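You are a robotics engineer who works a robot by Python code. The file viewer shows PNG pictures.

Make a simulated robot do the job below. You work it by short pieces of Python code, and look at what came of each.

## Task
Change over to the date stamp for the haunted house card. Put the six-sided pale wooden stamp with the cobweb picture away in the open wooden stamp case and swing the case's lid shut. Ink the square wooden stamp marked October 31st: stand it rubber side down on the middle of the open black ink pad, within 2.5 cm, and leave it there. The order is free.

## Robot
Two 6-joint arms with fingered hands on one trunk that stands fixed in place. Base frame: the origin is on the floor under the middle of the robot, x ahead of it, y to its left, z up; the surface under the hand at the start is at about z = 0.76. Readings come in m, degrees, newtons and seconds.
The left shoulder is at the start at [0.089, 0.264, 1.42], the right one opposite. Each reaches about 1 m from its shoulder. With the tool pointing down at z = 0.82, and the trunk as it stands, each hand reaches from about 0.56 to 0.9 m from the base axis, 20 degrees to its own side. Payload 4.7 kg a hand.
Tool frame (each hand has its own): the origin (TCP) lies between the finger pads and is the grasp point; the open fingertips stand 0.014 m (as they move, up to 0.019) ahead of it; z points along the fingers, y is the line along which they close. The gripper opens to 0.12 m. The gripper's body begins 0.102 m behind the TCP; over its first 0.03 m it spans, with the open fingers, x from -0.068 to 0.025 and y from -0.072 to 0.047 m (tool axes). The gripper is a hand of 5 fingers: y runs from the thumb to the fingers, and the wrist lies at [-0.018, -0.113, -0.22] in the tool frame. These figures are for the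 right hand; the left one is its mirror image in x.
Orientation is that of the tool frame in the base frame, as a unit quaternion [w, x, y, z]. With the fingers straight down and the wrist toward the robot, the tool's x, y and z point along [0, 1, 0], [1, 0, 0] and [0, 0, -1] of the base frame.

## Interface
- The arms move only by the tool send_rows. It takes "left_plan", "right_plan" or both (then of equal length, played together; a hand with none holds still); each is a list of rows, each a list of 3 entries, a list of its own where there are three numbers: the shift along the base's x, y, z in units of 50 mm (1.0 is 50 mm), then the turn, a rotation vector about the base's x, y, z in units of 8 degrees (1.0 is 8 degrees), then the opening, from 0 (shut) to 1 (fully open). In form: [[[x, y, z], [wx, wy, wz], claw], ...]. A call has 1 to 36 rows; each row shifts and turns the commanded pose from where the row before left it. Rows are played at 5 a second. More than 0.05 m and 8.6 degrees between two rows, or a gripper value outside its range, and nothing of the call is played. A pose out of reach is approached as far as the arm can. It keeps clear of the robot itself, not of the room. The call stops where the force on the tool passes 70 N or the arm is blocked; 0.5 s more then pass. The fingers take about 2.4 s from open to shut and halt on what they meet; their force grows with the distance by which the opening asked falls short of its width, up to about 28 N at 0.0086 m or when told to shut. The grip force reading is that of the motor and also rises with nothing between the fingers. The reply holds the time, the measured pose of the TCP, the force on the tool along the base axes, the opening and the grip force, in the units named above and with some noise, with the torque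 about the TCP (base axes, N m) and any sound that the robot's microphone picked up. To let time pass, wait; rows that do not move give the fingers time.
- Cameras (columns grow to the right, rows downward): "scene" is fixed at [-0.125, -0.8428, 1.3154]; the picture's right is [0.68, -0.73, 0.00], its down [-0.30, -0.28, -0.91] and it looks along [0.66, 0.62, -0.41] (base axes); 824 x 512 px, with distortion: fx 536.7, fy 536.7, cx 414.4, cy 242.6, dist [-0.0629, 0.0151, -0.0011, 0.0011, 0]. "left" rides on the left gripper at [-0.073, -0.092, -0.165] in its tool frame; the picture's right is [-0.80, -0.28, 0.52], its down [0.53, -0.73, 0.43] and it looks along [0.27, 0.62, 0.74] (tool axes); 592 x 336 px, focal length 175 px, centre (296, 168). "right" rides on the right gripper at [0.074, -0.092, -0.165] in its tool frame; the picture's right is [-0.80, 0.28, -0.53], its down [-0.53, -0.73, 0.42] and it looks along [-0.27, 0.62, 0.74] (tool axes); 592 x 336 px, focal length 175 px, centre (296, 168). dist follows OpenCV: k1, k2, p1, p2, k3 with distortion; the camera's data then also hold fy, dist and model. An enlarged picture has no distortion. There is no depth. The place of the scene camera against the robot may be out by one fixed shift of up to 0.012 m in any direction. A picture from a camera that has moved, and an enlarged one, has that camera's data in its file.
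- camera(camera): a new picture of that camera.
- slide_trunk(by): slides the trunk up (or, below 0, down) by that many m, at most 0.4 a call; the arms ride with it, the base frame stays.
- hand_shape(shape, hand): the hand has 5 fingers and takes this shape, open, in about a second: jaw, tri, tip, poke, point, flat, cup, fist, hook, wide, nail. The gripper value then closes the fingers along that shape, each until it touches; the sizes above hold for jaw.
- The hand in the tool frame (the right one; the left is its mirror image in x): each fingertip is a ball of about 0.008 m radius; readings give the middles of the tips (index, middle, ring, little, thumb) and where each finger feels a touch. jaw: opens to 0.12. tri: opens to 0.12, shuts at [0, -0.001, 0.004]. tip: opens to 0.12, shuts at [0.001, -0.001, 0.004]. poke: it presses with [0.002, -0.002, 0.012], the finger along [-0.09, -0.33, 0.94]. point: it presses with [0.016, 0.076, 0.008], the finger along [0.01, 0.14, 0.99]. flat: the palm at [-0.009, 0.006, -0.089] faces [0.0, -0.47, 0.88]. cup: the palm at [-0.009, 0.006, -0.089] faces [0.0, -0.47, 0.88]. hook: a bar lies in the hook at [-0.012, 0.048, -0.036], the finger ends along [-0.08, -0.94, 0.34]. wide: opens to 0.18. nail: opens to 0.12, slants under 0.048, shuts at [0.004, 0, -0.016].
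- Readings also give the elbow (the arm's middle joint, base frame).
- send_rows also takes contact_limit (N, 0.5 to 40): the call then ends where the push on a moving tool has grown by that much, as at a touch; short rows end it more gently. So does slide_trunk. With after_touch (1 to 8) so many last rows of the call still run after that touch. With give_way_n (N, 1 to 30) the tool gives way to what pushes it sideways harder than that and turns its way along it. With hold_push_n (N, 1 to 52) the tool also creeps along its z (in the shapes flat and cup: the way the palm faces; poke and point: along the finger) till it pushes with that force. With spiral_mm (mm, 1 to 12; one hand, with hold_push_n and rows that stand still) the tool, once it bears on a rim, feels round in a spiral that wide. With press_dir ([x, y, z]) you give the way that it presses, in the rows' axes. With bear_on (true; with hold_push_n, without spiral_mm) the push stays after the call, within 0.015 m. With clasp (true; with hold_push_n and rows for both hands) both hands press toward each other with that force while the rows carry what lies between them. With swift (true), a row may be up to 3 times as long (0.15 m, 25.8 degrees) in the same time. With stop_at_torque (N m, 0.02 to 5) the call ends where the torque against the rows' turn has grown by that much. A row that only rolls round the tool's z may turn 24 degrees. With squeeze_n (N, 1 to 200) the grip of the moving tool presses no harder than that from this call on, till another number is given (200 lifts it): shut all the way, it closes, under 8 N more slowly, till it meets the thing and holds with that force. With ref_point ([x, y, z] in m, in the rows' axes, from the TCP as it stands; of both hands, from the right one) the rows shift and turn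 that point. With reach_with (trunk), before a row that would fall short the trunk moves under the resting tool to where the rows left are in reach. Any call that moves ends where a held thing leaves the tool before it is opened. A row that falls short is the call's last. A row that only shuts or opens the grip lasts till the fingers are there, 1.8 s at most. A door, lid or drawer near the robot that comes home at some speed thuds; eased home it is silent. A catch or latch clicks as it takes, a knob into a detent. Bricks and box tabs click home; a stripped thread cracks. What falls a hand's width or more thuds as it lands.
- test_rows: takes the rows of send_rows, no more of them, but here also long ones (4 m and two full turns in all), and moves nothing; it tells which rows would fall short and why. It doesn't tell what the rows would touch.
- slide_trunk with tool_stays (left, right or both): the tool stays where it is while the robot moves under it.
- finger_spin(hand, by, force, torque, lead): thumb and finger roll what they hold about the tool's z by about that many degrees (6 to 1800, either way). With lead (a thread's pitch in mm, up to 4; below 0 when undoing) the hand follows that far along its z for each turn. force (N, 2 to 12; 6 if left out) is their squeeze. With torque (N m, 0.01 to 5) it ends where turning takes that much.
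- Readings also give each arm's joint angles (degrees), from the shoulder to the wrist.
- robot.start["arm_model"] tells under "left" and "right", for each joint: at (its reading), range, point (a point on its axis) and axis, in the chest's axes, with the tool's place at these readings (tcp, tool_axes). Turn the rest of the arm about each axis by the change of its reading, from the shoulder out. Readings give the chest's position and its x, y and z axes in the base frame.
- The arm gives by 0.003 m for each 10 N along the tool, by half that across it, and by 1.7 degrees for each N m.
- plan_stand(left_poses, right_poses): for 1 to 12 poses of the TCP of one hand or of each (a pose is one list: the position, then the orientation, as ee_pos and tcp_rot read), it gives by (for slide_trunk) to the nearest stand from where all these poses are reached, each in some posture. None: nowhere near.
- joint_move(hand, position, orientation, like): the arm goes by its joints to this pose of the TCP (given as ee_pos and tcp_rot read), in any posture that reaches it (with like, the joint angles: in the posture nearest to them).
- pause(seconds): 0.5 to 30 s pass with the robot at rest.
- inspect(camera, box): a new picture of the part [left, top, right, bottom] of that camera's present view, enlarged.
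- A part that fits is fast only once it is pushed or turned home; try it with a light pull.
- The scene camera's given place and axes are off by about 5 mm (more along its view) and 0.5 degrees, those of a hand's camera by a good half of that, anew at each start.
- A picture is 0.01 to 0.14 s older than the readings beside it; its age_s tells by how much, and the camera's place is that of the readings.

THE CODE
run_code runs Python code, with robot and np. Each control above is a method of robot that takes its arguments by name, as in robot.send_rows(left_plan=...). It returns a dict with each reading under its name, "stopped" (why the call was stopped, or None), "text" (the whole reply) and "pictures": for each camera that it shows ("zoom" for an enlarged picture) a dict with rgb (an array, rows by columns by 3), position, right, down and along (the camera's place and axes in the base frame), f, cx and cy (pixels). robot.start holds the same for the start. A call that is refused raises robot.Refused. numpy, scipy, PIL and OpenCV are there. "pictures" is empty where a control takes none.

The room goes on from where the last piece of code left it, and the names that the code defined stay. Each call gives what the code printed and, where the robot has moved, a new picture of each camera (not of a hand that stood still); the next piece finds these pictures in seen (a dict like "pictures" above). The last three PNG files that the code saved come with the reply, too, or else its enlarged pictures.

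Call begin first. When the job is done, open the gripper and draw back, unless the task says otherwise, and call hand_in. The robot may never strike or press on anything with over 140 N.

Request:
begin()

```text
The code runs in /workdir/runs/start0.
clock: 0.0
left_ee_pos: [0.7089, -0.0232, 1.219]
left_tcp_rot: [-0.001, 0.707, 0.707, 0.0]
left_contact_force: [1.0, 0.6, 0.3]
left_ft_torque: [-0.01, 0.0, 0.0]
left_finger_gap: 0.1198
left_grip_force: 0.1
left_shape: jaw
left_fingertips: [[-0.0065, 0.0684, 0.0039], [0.0129, 0.0676, 0.0046], [0.0325, 0.0685, -0.0005], [0.051, 0.0665, -0.0215], [0.0005, -0.0685, 0.0032]]
left_joint angles: [56.6, -16.9, 0.0, 93.5, -20.1, -110.9, 13.8]
left_elbow: [0.4006, 0.0853, 1.1884]
right_ee_pos: [0.457, -0.5448, 1.1274]
right_tcp_rot: [-0.001, 0.707, 0.707, 0.0]
right_contact_force: [0.5, 0.6, 0.2]
right_ft_torque: [-0.04, 0.02, 0.01]
right_finger_gap: 0.1195
right_grip_force: 0.1
right_shape: jaw
right_fingertips: [[0.0072, 0.0673, 0.0039], [-0.013, 0.0683, 0.0047], [-0.0334, 0.0694, 0.0003], [-0.051, 0.0668, -0.0224], [-0.0002, -0.0692, 0.0026]]
right_joint angles: [-27.6, 107.1, 0.0, 126.1, 49.8, -31.3, 61.0]
right_elbow: [0.089, -0.6784, 1.524]
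trunk travel left (down, up): [-0.887, 0.053]
chest position: [0.0059, -0.0043, 1.4096]
chest axes: [[1.0, 0.0002, -0.0035], [-0.0002, 1.0, 0.0028], [0.0035, -0.0028, 1.0]]
at 0 s; pictures: scene, right, left
```

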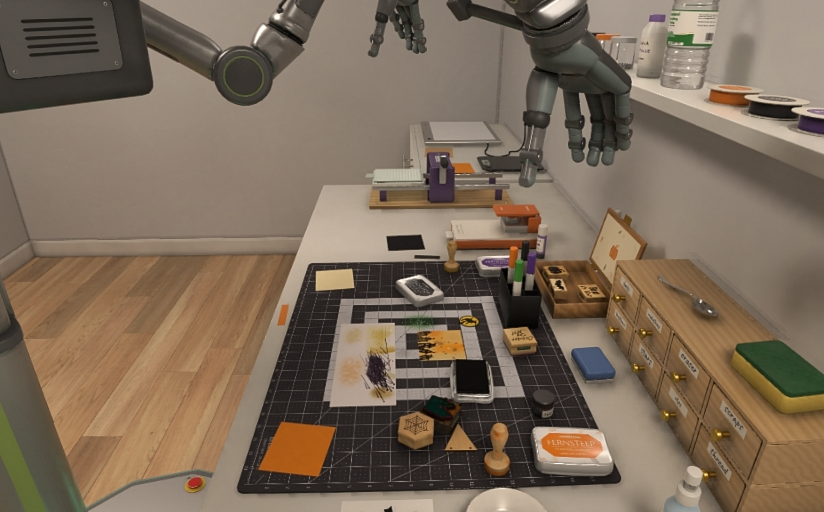

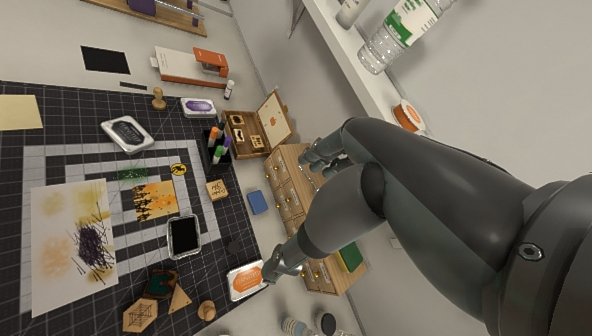

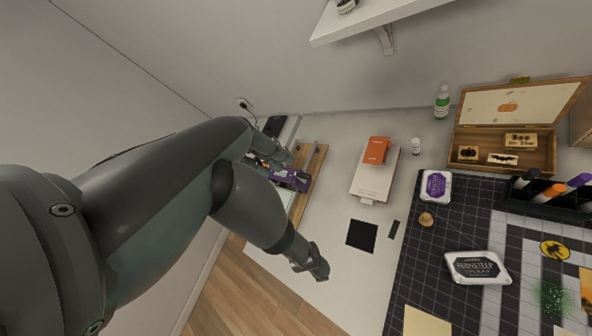

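```python
import numpy as np, json
from PIL import Image
S=robot.start
print(S.keys())
for k,p in S['pictures'].items():
    print(k,{a:(b if a!='rgb' else b.shape) for a,b in p.items()})
print(json.dumps(S['arm_model'],default=lambda o:np.array(o).tolist()))
r=robot.inspect(camera='scene',box=[380,350,560,490]); Image.fromarray(r['pictures']['zoom']['rgb']).save('a.png')
print({a:(b if a!='rgb' else b.shape) for a,b in r['pictures']['zoom'].items()})
r=robot.inspect(camera='scene',box=[480,195,680,365]); Image.fromarray(r['pictures']['zoom']['rgb']).save('b.png')
r=robot.inspect(camera='left',box=[430,60,592,220]); Image.fromarray(r['pictures']['zoom']['rgb']).save('c.png')
```

```text
dict_keys(['stopped', 'text', 'clock', 'left_ee_pos', 'left_tcp_rot', 'left_contact_force', 'left_ft_torque', 'left_finger_gap', 'left_grip_force', 'left_shape', 'left_fingertips', 'left_joint angles', 'left_elbow', 'right_ee_pos', 'right_tcp_rot', 'right_contact_force', 'right_ft_torque', 'right_finger_gap', 'right_grip_force', 'right_shape', 'right_fingertips', 'right_joint angles', 'right_elbow', 'trunk travel left (down, up)', 'chest position', 'chest axes', 'pictures', 'arm_model'])
scene {'position': array([-0.125 , -0.8428,  1.3154]), 'right': array([ 0.6838, -0.7296,  0.    ]), 'down': array([-0.3004, -0.2816, -0.9113]), 'along': array([ 0.6649,  0.6232, -0.4117]), 'f': 536.7, 'cx': 414.4, 'cy': 242.6, 'fy': 536.7, 'dist': array([-0.0629,  0.0151, -0.0011,  0.0011,  0.    ]), 'model': 'radial', 'age_s': 0.05, 'rgb': (512, 824, 3)}
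right {'position': array([ 0.3644, -0.4709,  1.2914]), 'right': array([ 0.2809, -0.8043,  0.5237]), 'down': array([-0.7329, -0.532 , -0.4241]), 'along': array([ 0.6197, -0.2646, -0.7389]), 'f': 174.8, 'cx': 296.0, 'cy': 168.0, 'age_s': 0.052, 'rgb': (336, 592, 3)}
left {'position': array([ 0.6174, -0.0968,  1.3843]), 'right': array([-0.2796, -0.8027, -0.5268]), 'down': array([-0.7339,  0.5325, -0.4217]), 'along': array([ 0.6189,  0.2688, -0.7379]), 'f': 174.8, 'cx': 296.0, 'cy': 168.0, 'age_s': 0.041, 'rgb': (336, 592, 3)}
{"left": {"at": [56.58, -16.91, 0.0, 93.47, -20.11, -110.88, 13.84], "range": [[-66.0, 170.0], [-23.0, 147.0], [0.0, 0.0], [2.0, 144.0], [-164.0, 164.0], [-115.0, 115.0], [-172.0, 172.0]], "point": [[0.0651, 0.1953, 0.0], [0.0837, 0.2679, 0.0095], [0.1725, 0.2164, -0.0671], [0.3974, 0.0882, -0.2199], [0.4736, 0.0518, -0.1506], [0.5855, 0.0031, 0.0345], [0.6189, 0.0029, -0.0092]], "axis": [[0.001, -0.9562, -0.2928], [0.548, -0.2444, 0.8], [0.0, 0.0, 0.0], [-0.4681, -0.8822, 0.0511], [-0.505, 0.2195, -0.8347], [-0.1901, -0.9717, -0.1405], [-0.6066, 0.0037, 0.795]], "slides": [false, false, false, false, false, false, false], "tcp": [0.7003, -0.0158, -0.185], "tool_axes": [[-0.0001, 1.0, -0.0048], [1.0, 0.0001, 0.006], [0.006, -0.0048, -1.0]]}, "right": {"at": [-27.57, 107.08, 0.0, 126.12, 49.85, -31.25, 60.97], "range": [[-66.0, 170.0], [-23.0, 147.0], [0.0, 0.0], [2.0, 144.0], [-164.0, 164.0], [-115.0, 115.0], [-172.0, 172.0]], "point": [[0.065, -0.1873, 0.0011], [0.0547, -0.2621, 0.0037], [0.0545, -0.3844, 0.0417], [0.0826, -0.6743, 0.1161], [0.1745, -0.6548, 0.0603], [0.3338, -0.5547, -0.057], [0.3671, -0.5549, -0.1008]], "axis": [[-0.001, -0.9545, 0.2982], [-0.888, 0.138, 0.4387], [0.0, 0.0, 0.0], [0.4599, 0.2625, 0.8483], [0.7185, 0.4514, -0.5292],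 [0.6954, -0.4826, 0.5325], [0.6064, -0.0035, -0.7952]], "slides": [false, false, false, false, false, false, false], "tcp": [0.4485, -0.5378, -0.2768], "tool_axes": [[-0.0003, 1.0, -0.0046], [1.0, 0.0003, 0.0058], [0.0058, -0.0046, -1.0]]}}
{'position': array([-0.125 , -0.8428,  1.3154]), 'right': array([ 0.6838, -0.7296,  0.    ]), 'down': array([-0.3004, -0.2816, -0.9113]), 'along': array([ 0.6649,  0.6232, -0.4117]), 'f': 1901.2, 'cx': 211.7, 'cy': -381.8, 'age_s': 0.05, 'rgb': (511, 824, 3)}
at 0 s; pictures: a.png, b.png, c.png
```

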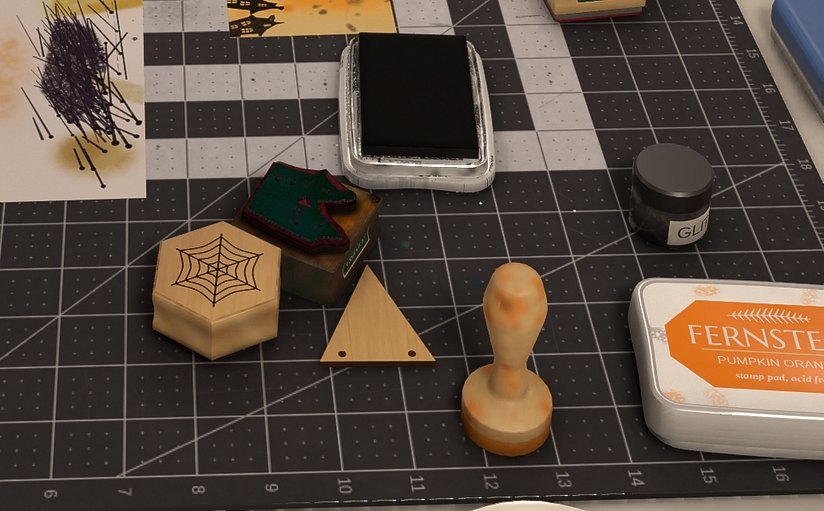

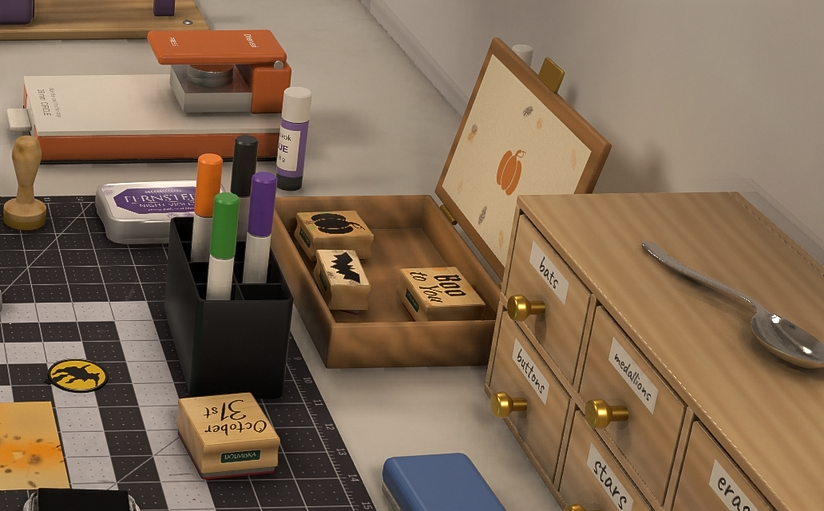

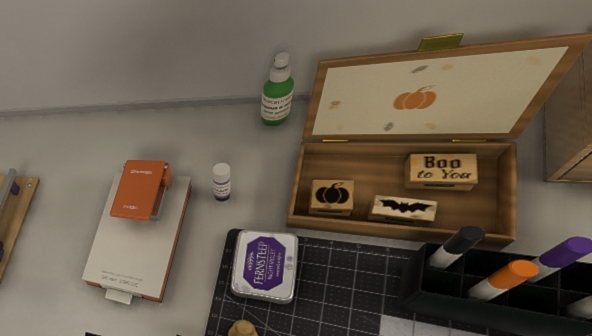

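```python
import cv2
from scipy.spatial.transform import Rotation as Rot
np.set_printoptions(precision=4,suppress=True)
def ray(p,u,v):
    if p.get('dist') is not None:
        K=np.array([[p['f'],0,p['cx']],[0,p.get('fy',p['f']),p['cy']],[0,0,1]])
        x,y=cv2.undistortPoints(np.array([[[u,v]]],float),K,np.array(p['dist']))[0,0]
    else:
        x,y=(u-p['cx'])/p['f'],(v-p['cy'])/p['f']
    d=x*np.array(p['right'])+y*np.array(p['down'])+np.array(p['along'])
    return np.array(p['position']),d/np.linalg.norm(d)
def onz(p,u,v,z):
    o,d=ray(p,u,v); return o+d*(z-o[2])/d[2]
def proj(p,X):
    X=np.array(X)-p['position']; c=np.array([X@p['right'],X@p['down'],X@p['along']])
    x,y=c[0]/c[2],c[1]/c[2]
    if p.get('dist') is not None:
        k1,k2,p1,p2,k3=p['dist']; r2=x*x+y*y; k=1+k1*r2+k2*r2*r2+k3*r2**3
        x,y=x*k+2*p1*x*y+p2*(r2+2*x*x), y*k+p1*(r2+2*y*y)+2*p2*x*y
    return np.array([p['f']*x+p['cx'],p['f']*y+p['cy']])
def tri(*obs):
    A=np.zeros((3,3));b=np.zeros(3);rs=[]
    for p,u,v in obs:
        o,d=ray(p,u,v);M=np.eye(3)-np.outer(d,d);A+=M;b+=M@o;rs.append((o,M))
    X=np.linalg.solve(A,b)
    return X,[round(float(np.linalg.norm(M@(X-o))),4) for o,M in rs]
def zoom(cam,box,name=None):
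    p=robot.inspect(camera=cam,box=[int(b) for b in box])['pictures']['zoom']
    if name: Image.fromarray(p['rgb']).save(name)
    return p
def ortho(p,cx,cy,half,z,name,ppm=None,ang=0,N=800):
    # top view: picture up = +x (turned by ang), left = +y
    s=2*half/N
    a=np.radians(ang); e1=np.array([np.cos(a),np.sin(a)]); e2=np.array([-np.sin(a),np.cos(a)])
    jj,ii=np.meshgrid(np.arange(N),np.arange(N))
    A=(N/2-ii)*s; B=(N/2-jj)*s
    X=cx+A*e1[0]+B*e2[0]; Y=cy+A*e1[1]+B*e2[1]
    P=np.stack([X,Y,np.full_like(X,z)],-1)-p['position']
    x=(P@p['right'])/(P@p['along']); y=(P@p['down'])/(P@p['along'])
    if p.get('dist') is not None:
        k1,k2,p1,p2,k3=p['dist']; r2=x*x+y*y; k=1+k1*r2+k2*r2*r2+k3*r2**3
        x,y=x*k+2*p1*x*y+p2*(r2+2*x*x), y*k+p1*(r2+2*y*y)+2*p2*x*y
    im=cv2.remap(p['rgb'],(p['f']*x+p['cx']).astype(np.float32),(p['f']*y+p['cy']).astype(np.float32),cv2.INTER_CUBIC)
    if name: Image.fromarray(im).save(name)
    return im
P0=S['pictures']
zs1=zoom('scene',[380,350,560,490]); zs2=zoom('scene',[480,195,680,365]); zl1=zoom('left',[430,60,592,220])
zr1=zoom('right',[110,200,290,336],'a.png'); zr2=zoom('right',[170,80,310,220],'b.png')
im=ortho(P0['scene'],0.62,-0.36,0.4,0.76,'c.png')
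```

```text
at 0 s; pictures: a.png, b.png, c.png
```

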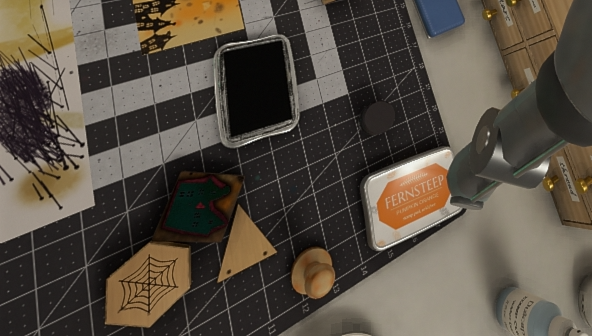

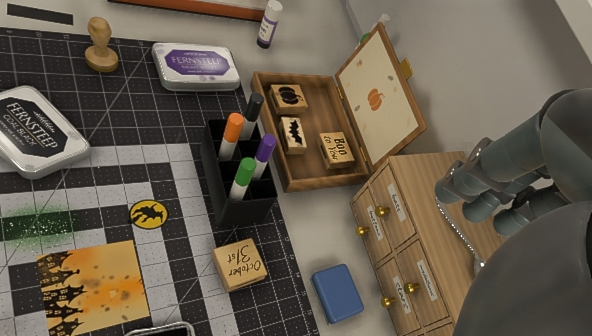

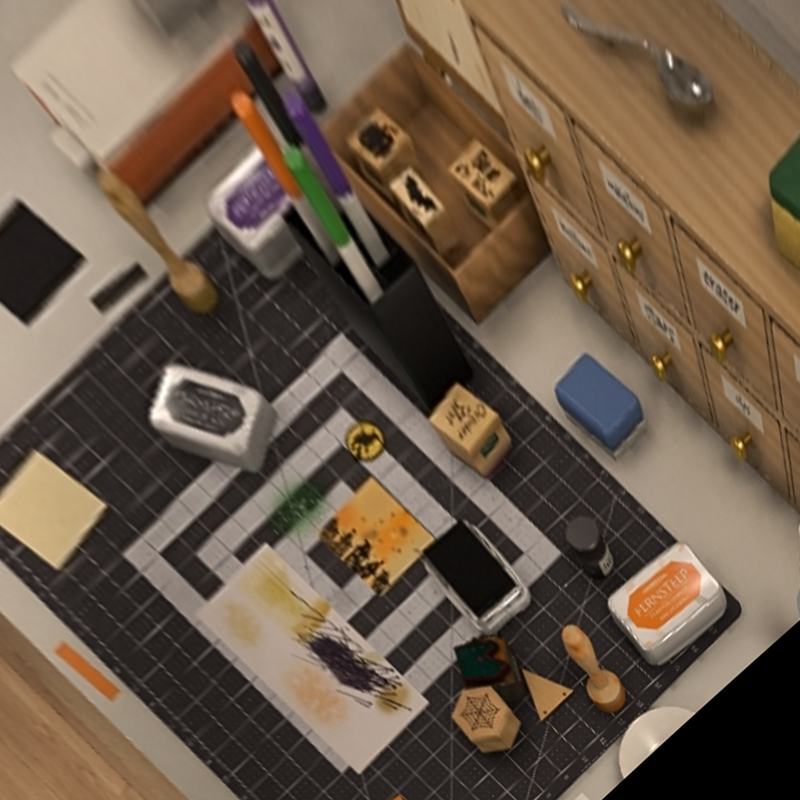

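```python
print('web',tri((zs1,216,268),(zr1,149,283)))
for a,b in zip([(178,399),(249,392),(279,440),(201,448)],[(214,251),(252,238),(267,276),(228,291)]):
    print('oct',tri((zs2,*a),(zr2,*b)))
for a,b in zip([(358,33),(466,36),(479,150),(362,147)],[(224,53),(283,42),(293,122),(231,137)]):
    print('pad',tri((zs1,*a),(zr1,*b)))
print('case FL',tri((zs2,273,197),(zr2,252,72),(zl1,287,221)))
print('case BL',tri((zs2,433,196),(zr2,335,78),(zl1,303,143)))
print('case FR',tri((zs2,332,325),(zr2,288,183),(zl1,515,238)))
print('case BR',tri((zr2,371,172),(zl1,516,143)))
print('lid TL',tri((zs2,494,38),(zr2,380,23),(zl1,320,60)))
print('lid TR',tri((zs2,610,146),(zr2,425,127),(zl1,590,35)))
print('tab',tri((zs2,555,63),(zr2,409,66),(zl1,442,36)))
print('pumpkin',tri((zs2,334,221),(zr2,288,95),(zl1,331,194)))
print('bat',tri((zs2,343,266),(zr2,293,132),(zl1,404,207)))
print('boo',tri((zs2,440,287),(zr2,337,148),(zl1,441,167)))
print('pen orange',tri((zs2,209,157),(zr2,236,117),(zl1,527,270)))
print('pen black',tri((zs2,245,139),(zr2,257,98),(zl1,473,234)))
print('pen purple',tri((zs2,263,176),(zr2,269,139),(zl1,582,247)))
print('pen green',tri((zs2,225,197),(zr2,248,162)))
print('witch',tri((zs2,78,376),(zr2,148,214)))
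print('triangle',tri((zs1,321,361),(zr1,218,282)),tri((zs1,436,361),(zr1,277,253)))
print('knob stamp top',tri((zs1,515,275),(zr1,320,281)))
print('cabinet corner',tri((zs2,519,196),(zr2,388,156)))
```

```text
web (array([ 0.284 , -0.4665,  0.7932]), [0.0036, 0.0036])
oct (array([ 0.5531, -0.4216,  0.7974]), [0.0031, 0.0031])
oct (array([ 0.5892, -0.4469,  0.7966]), [0.003, 0.003])
oct (array([ 0.5574, -0.4856,  0.7973]), [0.0022, 0.0022])
oct (array([ 0.5215, -0.4585,  0.7972]), [0.0028, 0.0028])
pad (array([ 0.4412, -0.408 ,  0.7872]), [0.0034, 0.0034])
pad (array([ 0.4713, -0.4459,  0.7888]), [0.0031, 0.0031])
pad (array([ 0.4127, -0.4953,  0.788 ]), [0.0029, 0.0029])
pad (array([ 0.3843, -0.4562,  0.7843]), [0.0031, 0.0031])
case FL (array([ 0.8145, -0.3162,  0.7954]), [0.0054, 0.0013, 0.0056])
case BL (array([ 0.9   , -0.406 ,  0.7972]), [0.0024, 0.0059, 0.0047])
case FR (array([ 0.6857, -0.4445,  0.797 ]), [0.0017, 0.0025, 0.0014])
case BR (array([ 0.7737, -0.5325,  0.7971]), [0.0047, 0.0047])
lid TL (array([ 0.9205, -0.4246,  0.9205]), [0.0025, 0.0035, 0.0014])
lid TR (array([ 0.7949, -0.5527,  0.9182]), [0.0019, 0.0015, 0.0029])
tab (array([ 0.8589, -0.4904,  0.9358]), [0.0025, 0.0033, 0.0028])
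pumpkin (array([ 0.8152, -0.372 ,  0.7967]), [0.0016, 0.0025, 0.0014])
bat (array([ 0.7618, -0.4095,  0.7962]), [0.0014, 0.0022, 0.0012])
boo (array([ 0.7838, -0.4705,  0.7941]), [0.0026, 0.0039, 0.0017])
pen orange (array([ 0.6507, -0.3677,  0.9018]), [0.0023, 0.0034, 0.0014])
pen black (array([ 0.6903, -0.3688,  0.9006]), [0.0028, 0.0038, 0.0016])
pen purple (array([ 0.651 , -0.4059,  0.9006]), [0.0023, 0.0037, 0.002])
pen green (array([ 0.609 , -0.4068,  0.904 ]), [0.0026, 0.0026])
witch (array([ 0.5654, -0.3391,  0.7709]), [0.0024, 0.0024])
triangle (array([ 0.2927, -0.5115,  0.7715]), [0.0032, 0.0032]) (array([ 0.3211, -0.5429,  0.7725]), [0.0028, 0.0028])
knob stamp top (array([ 0.3192, -0.574 ,  0.8357]), [0.0023, 0.0023])
cabinet corner (array([ 0.7262, -0.5303,  0.9038]), [0.0004, 0.0004])
at 0 s; pictures: none, as the robot has not moved
```

```python
q=np.sqrt(.5)
def uv(X): X=np.array(X); return np.array([(X[0]-X[1])*q,(X[0]+X[1])*q,*X[2:]])
def xy(u,v,z=None): return np.array([(u+v)*q,(v-u)*q]+([] if z is None else [z]))
X=tri((P0['scene'],734,90),(P0['right'],409,113));print('ribbon',X,uv(X[0]))
X=tri((P0['scene'],684,82),(P0['right'],372,63));print('bottle',X,uv(X[0]))
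for z in (1.12,1.14,1.16,1.18,1.2):
    print(z,uv(onz(P0['scene'],824,152,z)),uv(onz(P0['scene'],640,88,z)),uv(onz(P0['right'],306,0,z)),uv(onz(P0['right'],380,112,z)),uv(onz(P0['left'],310,41,z)),uv(onz(P0['left'],440,0,z)))
last=dict(S)
def R_of(qq): return Rot.from_quat([qq[1],qq[2],qq[3],qq[0]])
def q_of(R): a=R.as_quat(); return [float(a[3]),float(a[0]),float(a[1]),float(a[2])]
R0=Rot.from_matrix(np.array([[0,1,0],[1,0,0],[0,0,-1.]]).T)
def down(yaw,pitch=0,roll=0):
    # yaw: heading of tool y in the base; pitch>0: fingers point forward (along tool y heading)
    return Rot.from_euler('z',yaw,degrees=True)*Rot.from_euler('y',-pitch,degrees=True)*Rot.from_euler('x',roll,degrees=True)*R0
def pose(h): return np.array(last[h+'_ee_pos']),R_of(last[h+'_tcp_rot'])
claw={'left':1.0,'right':1.0}
def mkrows(p0,Ra,p1,Rb,c0,c1,step=0.03,astep=6,n=None):
    d=np.array(p1)-p0; w=(Rb*Ra.inv()).as_rotvec(degrees=True)
    if n is None: n=max(1,int(np.ceil(np.linalg.norm(d)/step)),int(np.ceil(np.linalg.norm(w)/astep)))
    return [[(d/n/0.05).tolist(),(w/n/8).tolist(),float(c0+(c1-c0)*(i+1)/n)] for i in range(n)]
def show(r,h):
    p,R=pose(h);M=R.as_matrix()
    print(h,'t',r['clock'],'stop',r['stopped'],'pos',p,'uv',uv(p)[:2],'yaw %.1f'%np.degrees(np.arctan2(M[1,1],M[0,1])),'z',M[:,2],'F',r[h+'_contact_force'],'T',r[h+'_ft_torque'],'gap',r[h+'_finger_gap'],'grip',r[h+'_grip_force'])
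    ex=[l for l in r['text'].split('\n') if not any(l.startswith(k) for k in ('left_','right_','clock','trunk travel','chest'))]
    if ex: print('   ',' | '.join(ex))
    for k in r:
        if k.startswith(h) and 'touch' in k: print('   ',k,r[k])
def upd(r):
    last.update({k:v for k,v in r.items() if k!='pictures'}); return r
def send(h,rows,quiet=False,**kw):
    for i in range(0,len(rows),36):
        r=upd(robot.send_rows(**{h+'_plan':rows[i:i+36]},**kw))
        if r['stopped']: break
    claw[h]=rows[-1][2]
    if not quiet or r['stopped']: show(r,h)
    return r
def go(h,p=None,R=None,c=None,step=0.03,astep=6,n=None,hold=0,**kw):
    p0,Ra=pose(h)
    if p is None:p=p0
    if R is None:R=Ra
    if c is None:c=claw[h]
    rows=mkrows(p0,Ra,p,R,c,c,step,astep,n)+[[[0,0,0],[0,0,0],c]]*hold
    return send(h,rows,**kw)
def test(h,way):
    p0,Ra=pose(h);rows=[]
    for p,R in way:
        rows+=mkrows(p0,Ra,p,R,1,1,step=0.1,astep=20);p0,Ra=np.array(p),R
    r=robot.test_rows(**{h+'_plan':rows});print(r['text']);return r
for name,p in (('hex',[0.284,-0.4665,0.785]),('oct',[0.555,-0.453,0.785]),('pad',[0.428,-0.451,0.805]),('case',[0.84,-0.41,0.79])):
    for yaw in (-135,-105,-75,-45,-15,15,45,75):
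        r=robot.plan_stand(right_poses=[list(p)+q_of(down(yaw))])
        print(name,yaw,r.get('by'),r['text'][:100] if yaw==-45 else '')
```

```text
ribbon (array([ 0.6838, -0.6621,  1.2113]), [0.0025, 0.0025]) [0.9517 0.0154 1.2113]
bottle (array([ 0.7673, -0.5716,  1.2056]), [0.0016, 0.0016]) [0.9467 0.1384 1.2056]
1.12 [1.1394 0.0535 1.12  ] [1.1234 0.6797 1.12  ] [1.0489 0.5444 1.12  ] [1.0977 0.1002 1.12  ] [1.0227 0.7419 1.12  ] [0.9922 0.4144 1.12  ]
1.14 [ 1.0748 -0.022   1.14  ] [1.0603 0.5401 1.14  ] [0.9955 0.4721 1.14  ] [1.0386 0.0797 1.14  ] [0.9835 0.7136 1.14  ] [0.9553 0.4109 1.14  ]
1.16 [ 1.0101 -0.0975  1.16  ] [0.9973 0.4005 1.16  ] [0.942  0.3998 1.16  ] [0.9794 0.0592 1.16  ] [0.9443 0.6853 1.16  ] [0.9184 0.4074 1.16  ]
1.18 [ 0.9454 -0.173   1.18  ] [0.9343 0.2609 1.18  ] [0.8885 0.3275 1.18  ] [0.9202 0.0388 1.18  ] [0.9052 0.657  1.18  ] [0.8816 0.4039 1.18  ]
1.2 [ 0.8807 -0.2486  1.2   ] [0.8712 0.1213 1.2   ] [0.835  0.2552 1.2   ] [0.8611 0.0183 1.2   ] [0.866  0.6287 1.2   ] [0.8447 0.4004 1.2   ]
hex -135 None 
hex -105 0.0 
hex -75 0.0 
hex -45 0.0 by: 0.0
hex -15 0.0 
hex 15 0.0 
hex 45 0.0 
hex 75 0.0 
oct -135 0.0 
oct -105 0.0 
oct -75 -0.1 
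oct -45 0.0 by: 0.0
oct -15 0.0 
oct 15 0.0 
oct 45 -0.1 
oct 75 -0.2 
pad -135 None 
pad -105 0.0 
pad -75 0.0 
pad -45 0.0 by: 0.0
pad -15 0.0 
pad 15 0.0 
pad 45 0.0 
pad 75 0.0 
case -135 None 
case -105 None 
case -75 None 
case -45 -0.4 by: -0.4
case -15 -0.4 
case 15 -0.4 
case 45 None 
case 75 None
at 0 s; pictures: scene
```

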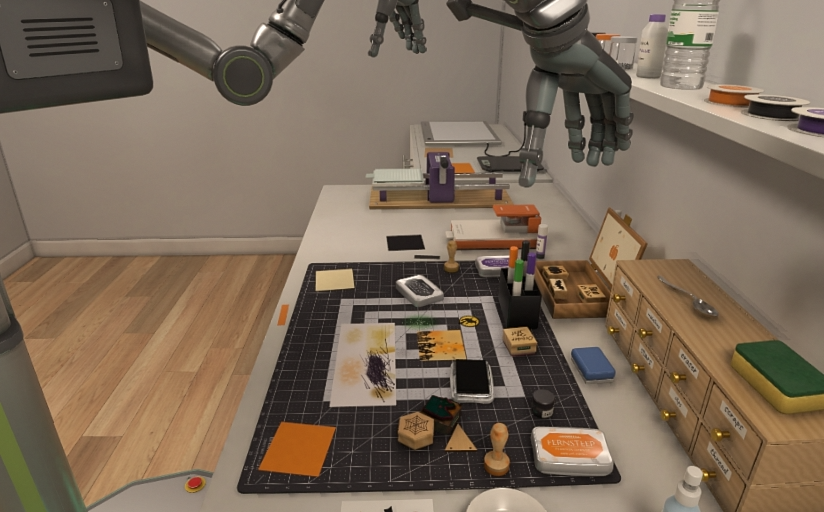

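```python
r=go('right',[0.40,-0.46,1.02],down(0))
for sh in ('tri','tip'):
    r=upd(robot.hand_shape(shape=sh,hand='right'))
    print(sh,r['right_finger_gap'],r['right_fingertips'])
    for c in (0.6,0.4):
        r=send('right',[[[0,0,0],[0,0,0],c]],quiet=True)
        print(sh,c,r['right_finger_gap'],r['right_fingertips'])
    pp=proj(P0['scene'],pose('right')[0]+[0,0,0.06])
    zoom('scene',[pp[0]-130,max(0,pp[1]-100),pp[0]+130,pp[1]+100],sh+'.png')
print(r['text'])
zh=zoom('right',[60,190,260,336],'c.png')
```

```text
right t 2.5 stop None pos [ 0.3947 -0.4583  1.0215] uv [ 0.6032 -0.045 ] yaw 0.0 z [-0.0014  0.0014 -1.    ] F [0.2, -0.8, 0.1] T [0.02, 0.01, 0.01] gap 0.1194 grip 0.1
    right joints allow a turn about the tool's z of: [50.0, -120.0]
tri 0.1186 [[0.0092, 0.0683, 0.0043], [-0.01, 0.0676, 0.0055], [-0.0301, -0.009, -0.0635], [-0.0432, -0.0095, -0.0673], [-0.0001, -0.0686, 0.0024]]
tri 0.6 0.0728 [[0.0097, 0.0441, 0.0045], [-0.0103, 0.0439, 0.0036], [-0.0308, -0.008, -0.0664], [-0.0436, -0.0084, -0.0751], [0.0, -0.0455, 0.0034]]
tri 0.4 0.0489 [[0.0101, 0.0318, 0.0039], [-0.0092, 0.0316, 0.0041], [-0.0308, -0.008, -0.0664], [-0.0437, -0.01, -0.0722], [-0.0002, -0.033, 0.0037]]
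tip 0.1109 [[0.0, 0.0676, 0.0047], [-0.0108, -0.0051, -0.0517], [-0.0308, -0.008, -0.0664], [-0.0425, -0.0091, -0.0726], [-0.0004, -0.0692, 0.0035]]
tip 0.6 0.0713 [[0.0004, 0.0442, 0.0058], [-0.0114, -0.0039, -0.0559], [-0.0308, -0.008, -0.0664], [-0.0431, -0.0098, -0.0744], [0.0, -0.0454, 0.0043]]
tip 0.4 0.05 [[0.0, 0.0314, 0.0039], [-0.0114, -0.0039, -0.0559], [-0.0293, -0.0094, -0.0661], [-0.0431, -0.0098, -0.0744], [0.0001, -0.033, 0.0034]]
clock: 10.8
left_ee_pos: [0.7087, -0.0234, 1.2191]
left_tcp_rot: [-0.001, 0.707, 0.707, 0.0]
left_contact_force: [0.0, -0.4, -0.6]
left_mean force: [0.04, 0.14, 0.05]
left_ft_torque: [-0.04, 0.01, 0.02]
left_finger_gap: 0.1198
left_grip_force: 0.0
left_shape: jaw
left_fingertips: [[-0.0065, 0.0684, 0.0039], [0.0129, 0.0676, 0.0046], [0.0325, 0.0685, -0.0005], [0.051, 0.0665, -0.0215], [0.0005, -0.0685, 0.0032]]
left_joint angles: [56.6, -16.9, 0.0, 93.3, -20.1, -110.9, 13.9]
left_elbow: [0.4006, 0.0853, 1.1884]
right_ee_pos: [0.3947, -0.4583, 1.0216]
right_tcp_rot: [-0.001, 0.707, 0.707, 0.0]
right_contact_force: [0.9, 0.5, 0.0]
right_mean force: [0.07, -0.16, -0.03]
right_ft_torque: [0.02, -0.01, 0.03]
right_finger_gap: 0.05
right_grip_force: 0.0
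right_shape: tip
right_fingertips: [[0.0, 0.0314, 0.0039], [-0.0114, -0.0039, -0.0559], [-0.0293, -0.0094, -0.0661], [-0.0431, -0.0098, -0.0744], [0.0001, -0.033, 0.0034]]
right_joint angles: [-18.4, 63.9, 0.0, 138.2, 36.8, -66.6, 40.7]
right_elbow: [0.0008, -0.6478, 1.2268]
right joints allow a turn about the tool's z of: [50.0, -120.0]
trunk travel left (down, up): [-0.887, 0.053]
chest position: [0.0035, -0.0033, 1.4095]
chest axes: [[1.0, 0.0, -0.0031], [0.0, 1.0, 0.0026], [0.0031, -0.0026, 1.0]]
at 11 s; pictures: scene, right, tri.png, tip.png, c.png
```

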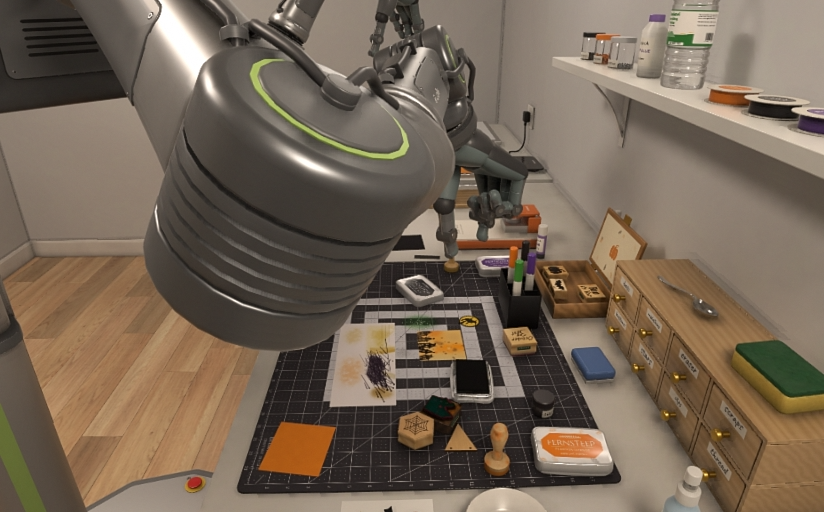

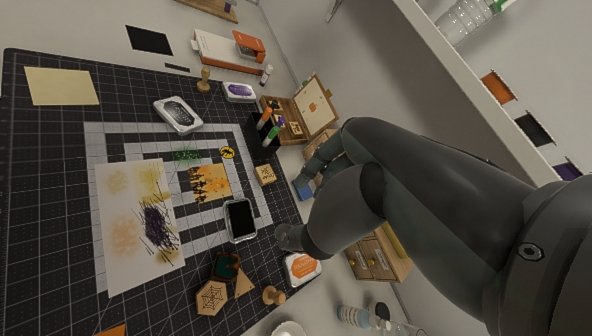

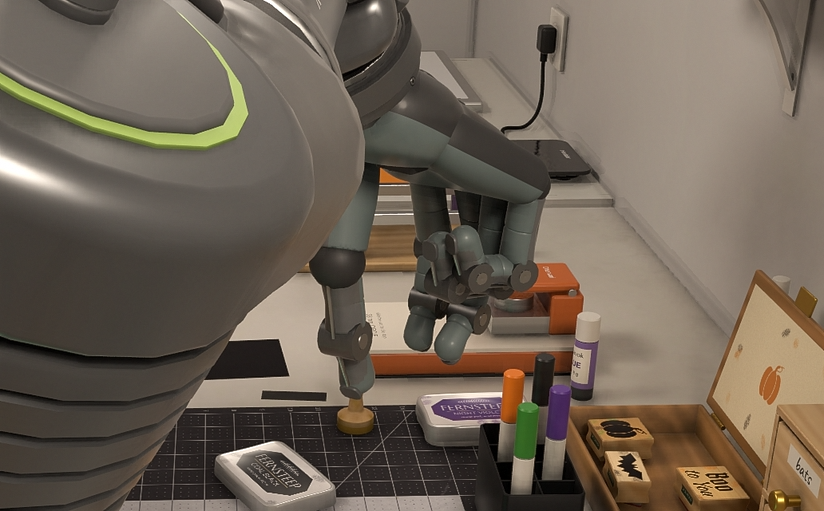

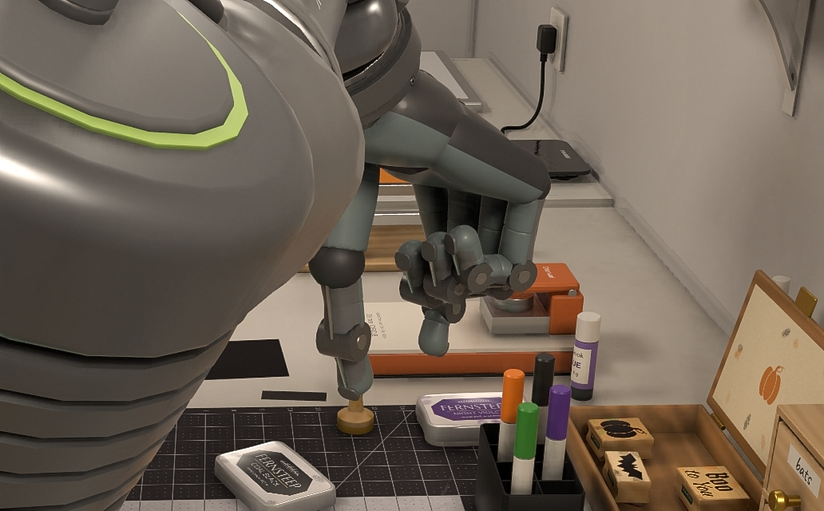

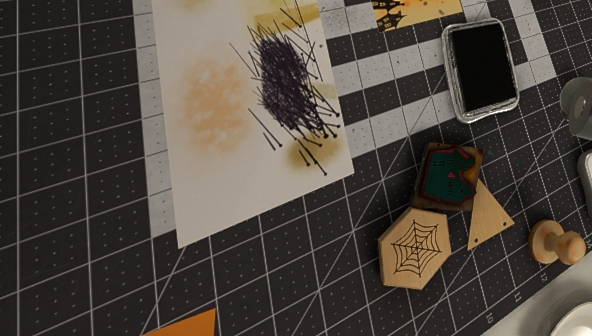

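```python
r=upd(robot.hand_shape(shape='tri',hand='right')); claw['right']=1.0
def grid(im,cx,cy,half,name,st=0.01,ang=0,pts=()):
    # cx,cy in the turned frame
    im=im.copy();N=im.shape[0];s=2*half/N
    for a in np.arange(np.ceil((cx-half)/st),np.floor((cx+half)/st)+1)*st:
        i=int(round(N/2-(a-cx)/s)); cv2.line(im,(0,i),(12,i),(255,255,0),1); cv2.putText(im,'%.2f'%a,(14,i+4),0,0.4,(0,255,255),1)
    for b in np.arange(np.ceil((cy-half)/st),np.floor((cy+half)/st)+1)*st:
        j=int(round(N/2-(b-cy)/s)); cv2.line(im,(j,0),(j,12),(255,255,0),1); cv2.putText(im,'%.2f'%b,(j-16,24),0,0.35,(0,255,255),1)
    for a,b in pts:
        cv2.circle(im,(int(round(N/2-(b-cy)/s)),int(round(N/2-(a-cx)/s))),3,(255,0,255),-1)
    Image.fromarray(im).save(name)
def top(p,u,v,half,z,name,st=0.01,pts=()):
    c=xy(u,v); im=ortho(p,c[0],c[1],half,z,None,ang=-45); grid(im,u,v,half,name,st,pts=pts)
def zoomat(cam,X,hw,name=None,base=None):
    b=base or robot.camera(camera=cam)['pictures'][cam]
    H,W=b['rgb'].shape[:2]; c=proj(b,X); hh=hw*H/W
    l=np.clip(c[0]-hw,0,W-2*hw); t=np.clip(c[1]-hh,0,H-2*hh)
    return zoom(cam,[l,t,l+2*hw,t+2*hh],name)
zh=zoomat('right',[0.30,-0.48,0.79],75)
zp=zoomat('right',[0.428,-0.451,0.787],60)
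zo=zoomat('right',[0.555,-0.453,0.797],50)
top(zh,0.55,-0.12,0.08,0.793,'a.png')
top(zp,0.62,-0.017,0.08,0.787,'b.png')
top(zo,0.713,0.09,0.08,0.797,'c.png')
```

```text
at 12 s; pictures: scene, right, a.png, b.png, c.png
```

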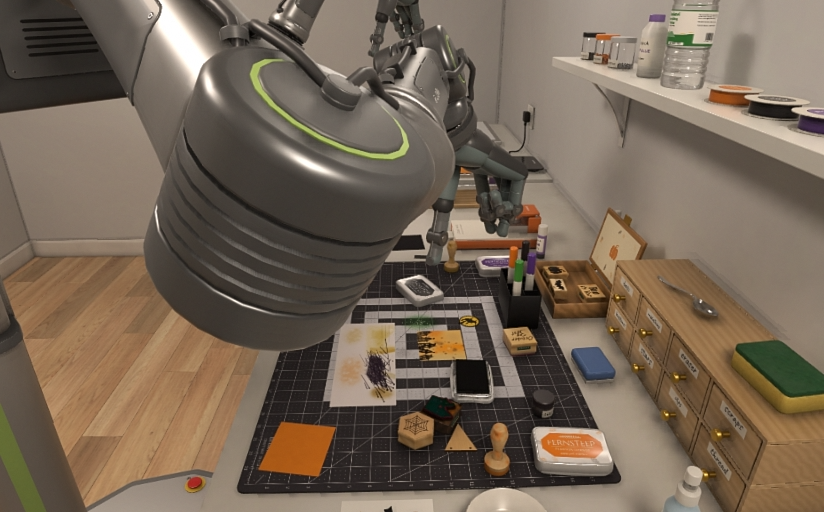

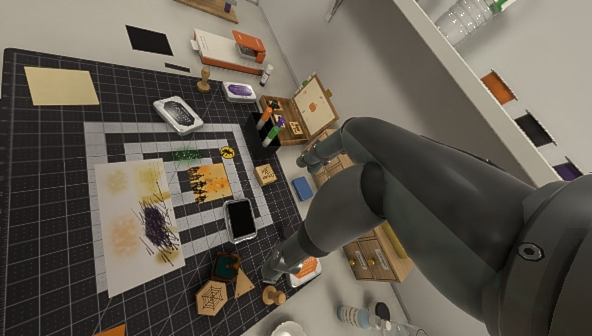

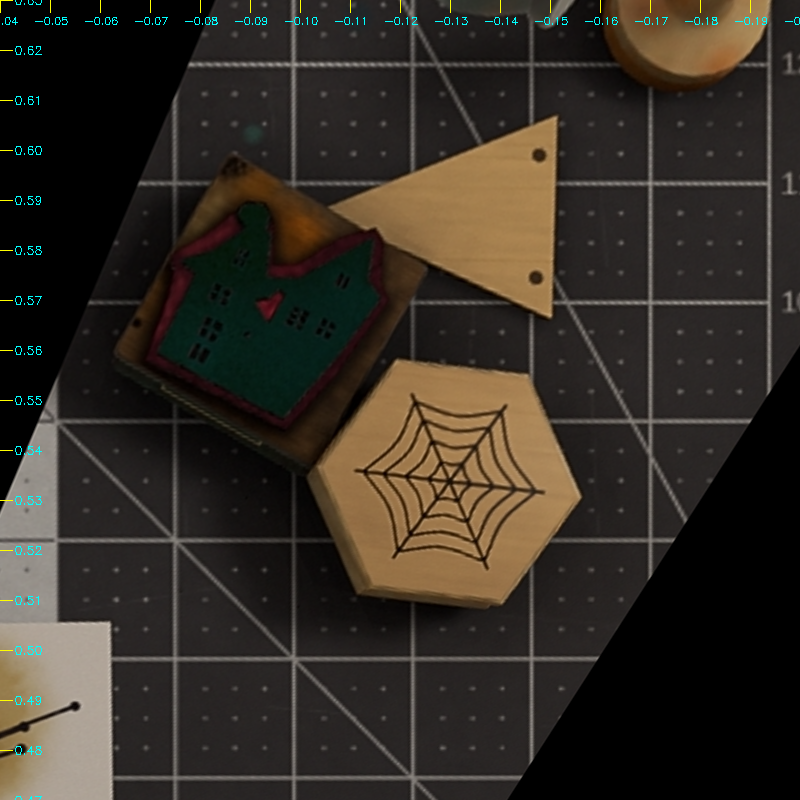

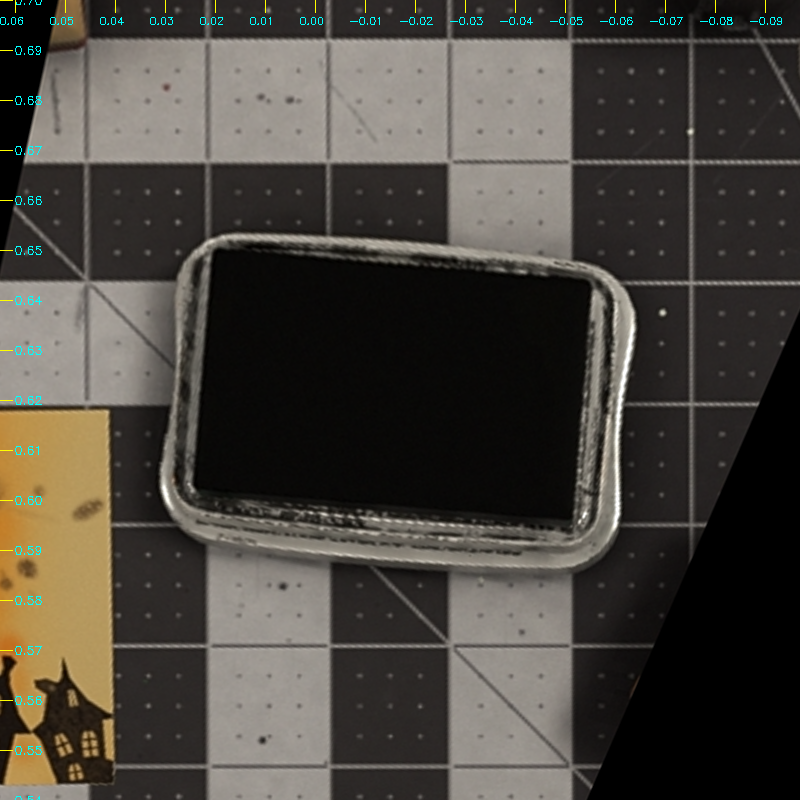

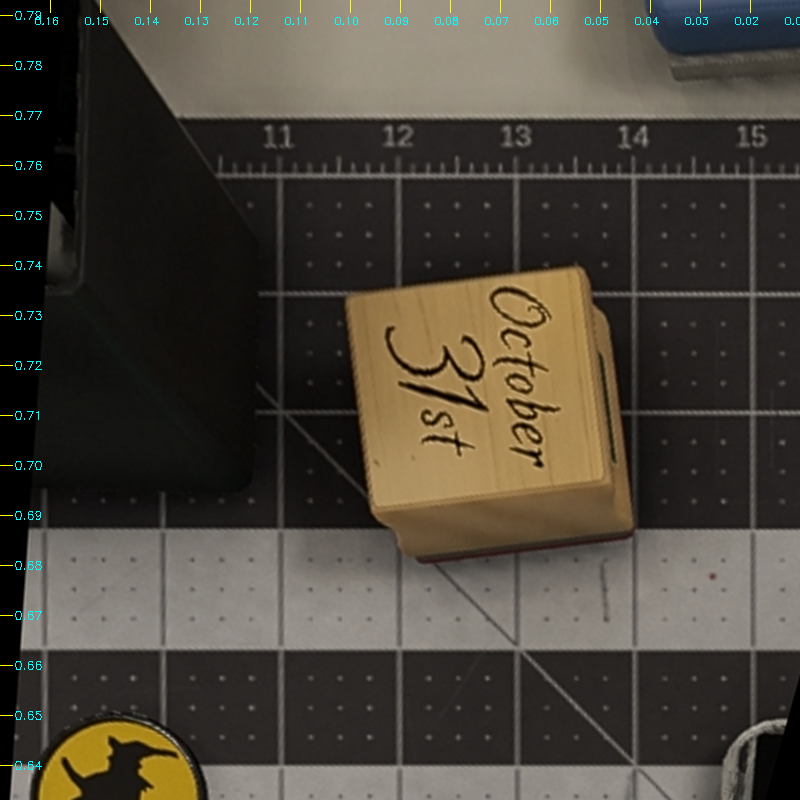

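```python
test('right',[(xy(0.74,0.21,1.02),down(-40))])
r=go('right',xy(0.74,0.21,1.02),down(-40),hold=2)
print(r['right_joint angles'],r['right_elbow'])
zc=zoomat('right',xy(0.87,0.26,0.81),75,'a.png')
top(zc,0.86,0.26,0.11,0.797,'b.png')
```

```text
every row is in reach
right fingertips at the last pose, as now bent (base frame): [[0.728, -0.41, 1.016], [0.717, -0.425, 1.016], [0.648, -0.392, 1.087], [0.638, -0.403, 1.094], [0.621, -0.332, 1.017]]
right t 14.7 stop None pos [ 0.6748 -0.3807  1.0185] uv [0.7464 0.208 ] yaw -39.9 z [ 0.0017 -0.0036 -1.    ] F [0.1, -0.3, 0.9] T [0.01, 0.0, 0.01] gap 0.1193 grip 0.0
    right joints allow a turn about the tool's z of: [30.0, -150.0]
[26.8, 17.1, 0.0, 103.8, -8.3, -102.4, 40.6] [0.2994, -0.3764, 1.0635]
at 15 s; pictures: scene, right, a.png, b.png
```

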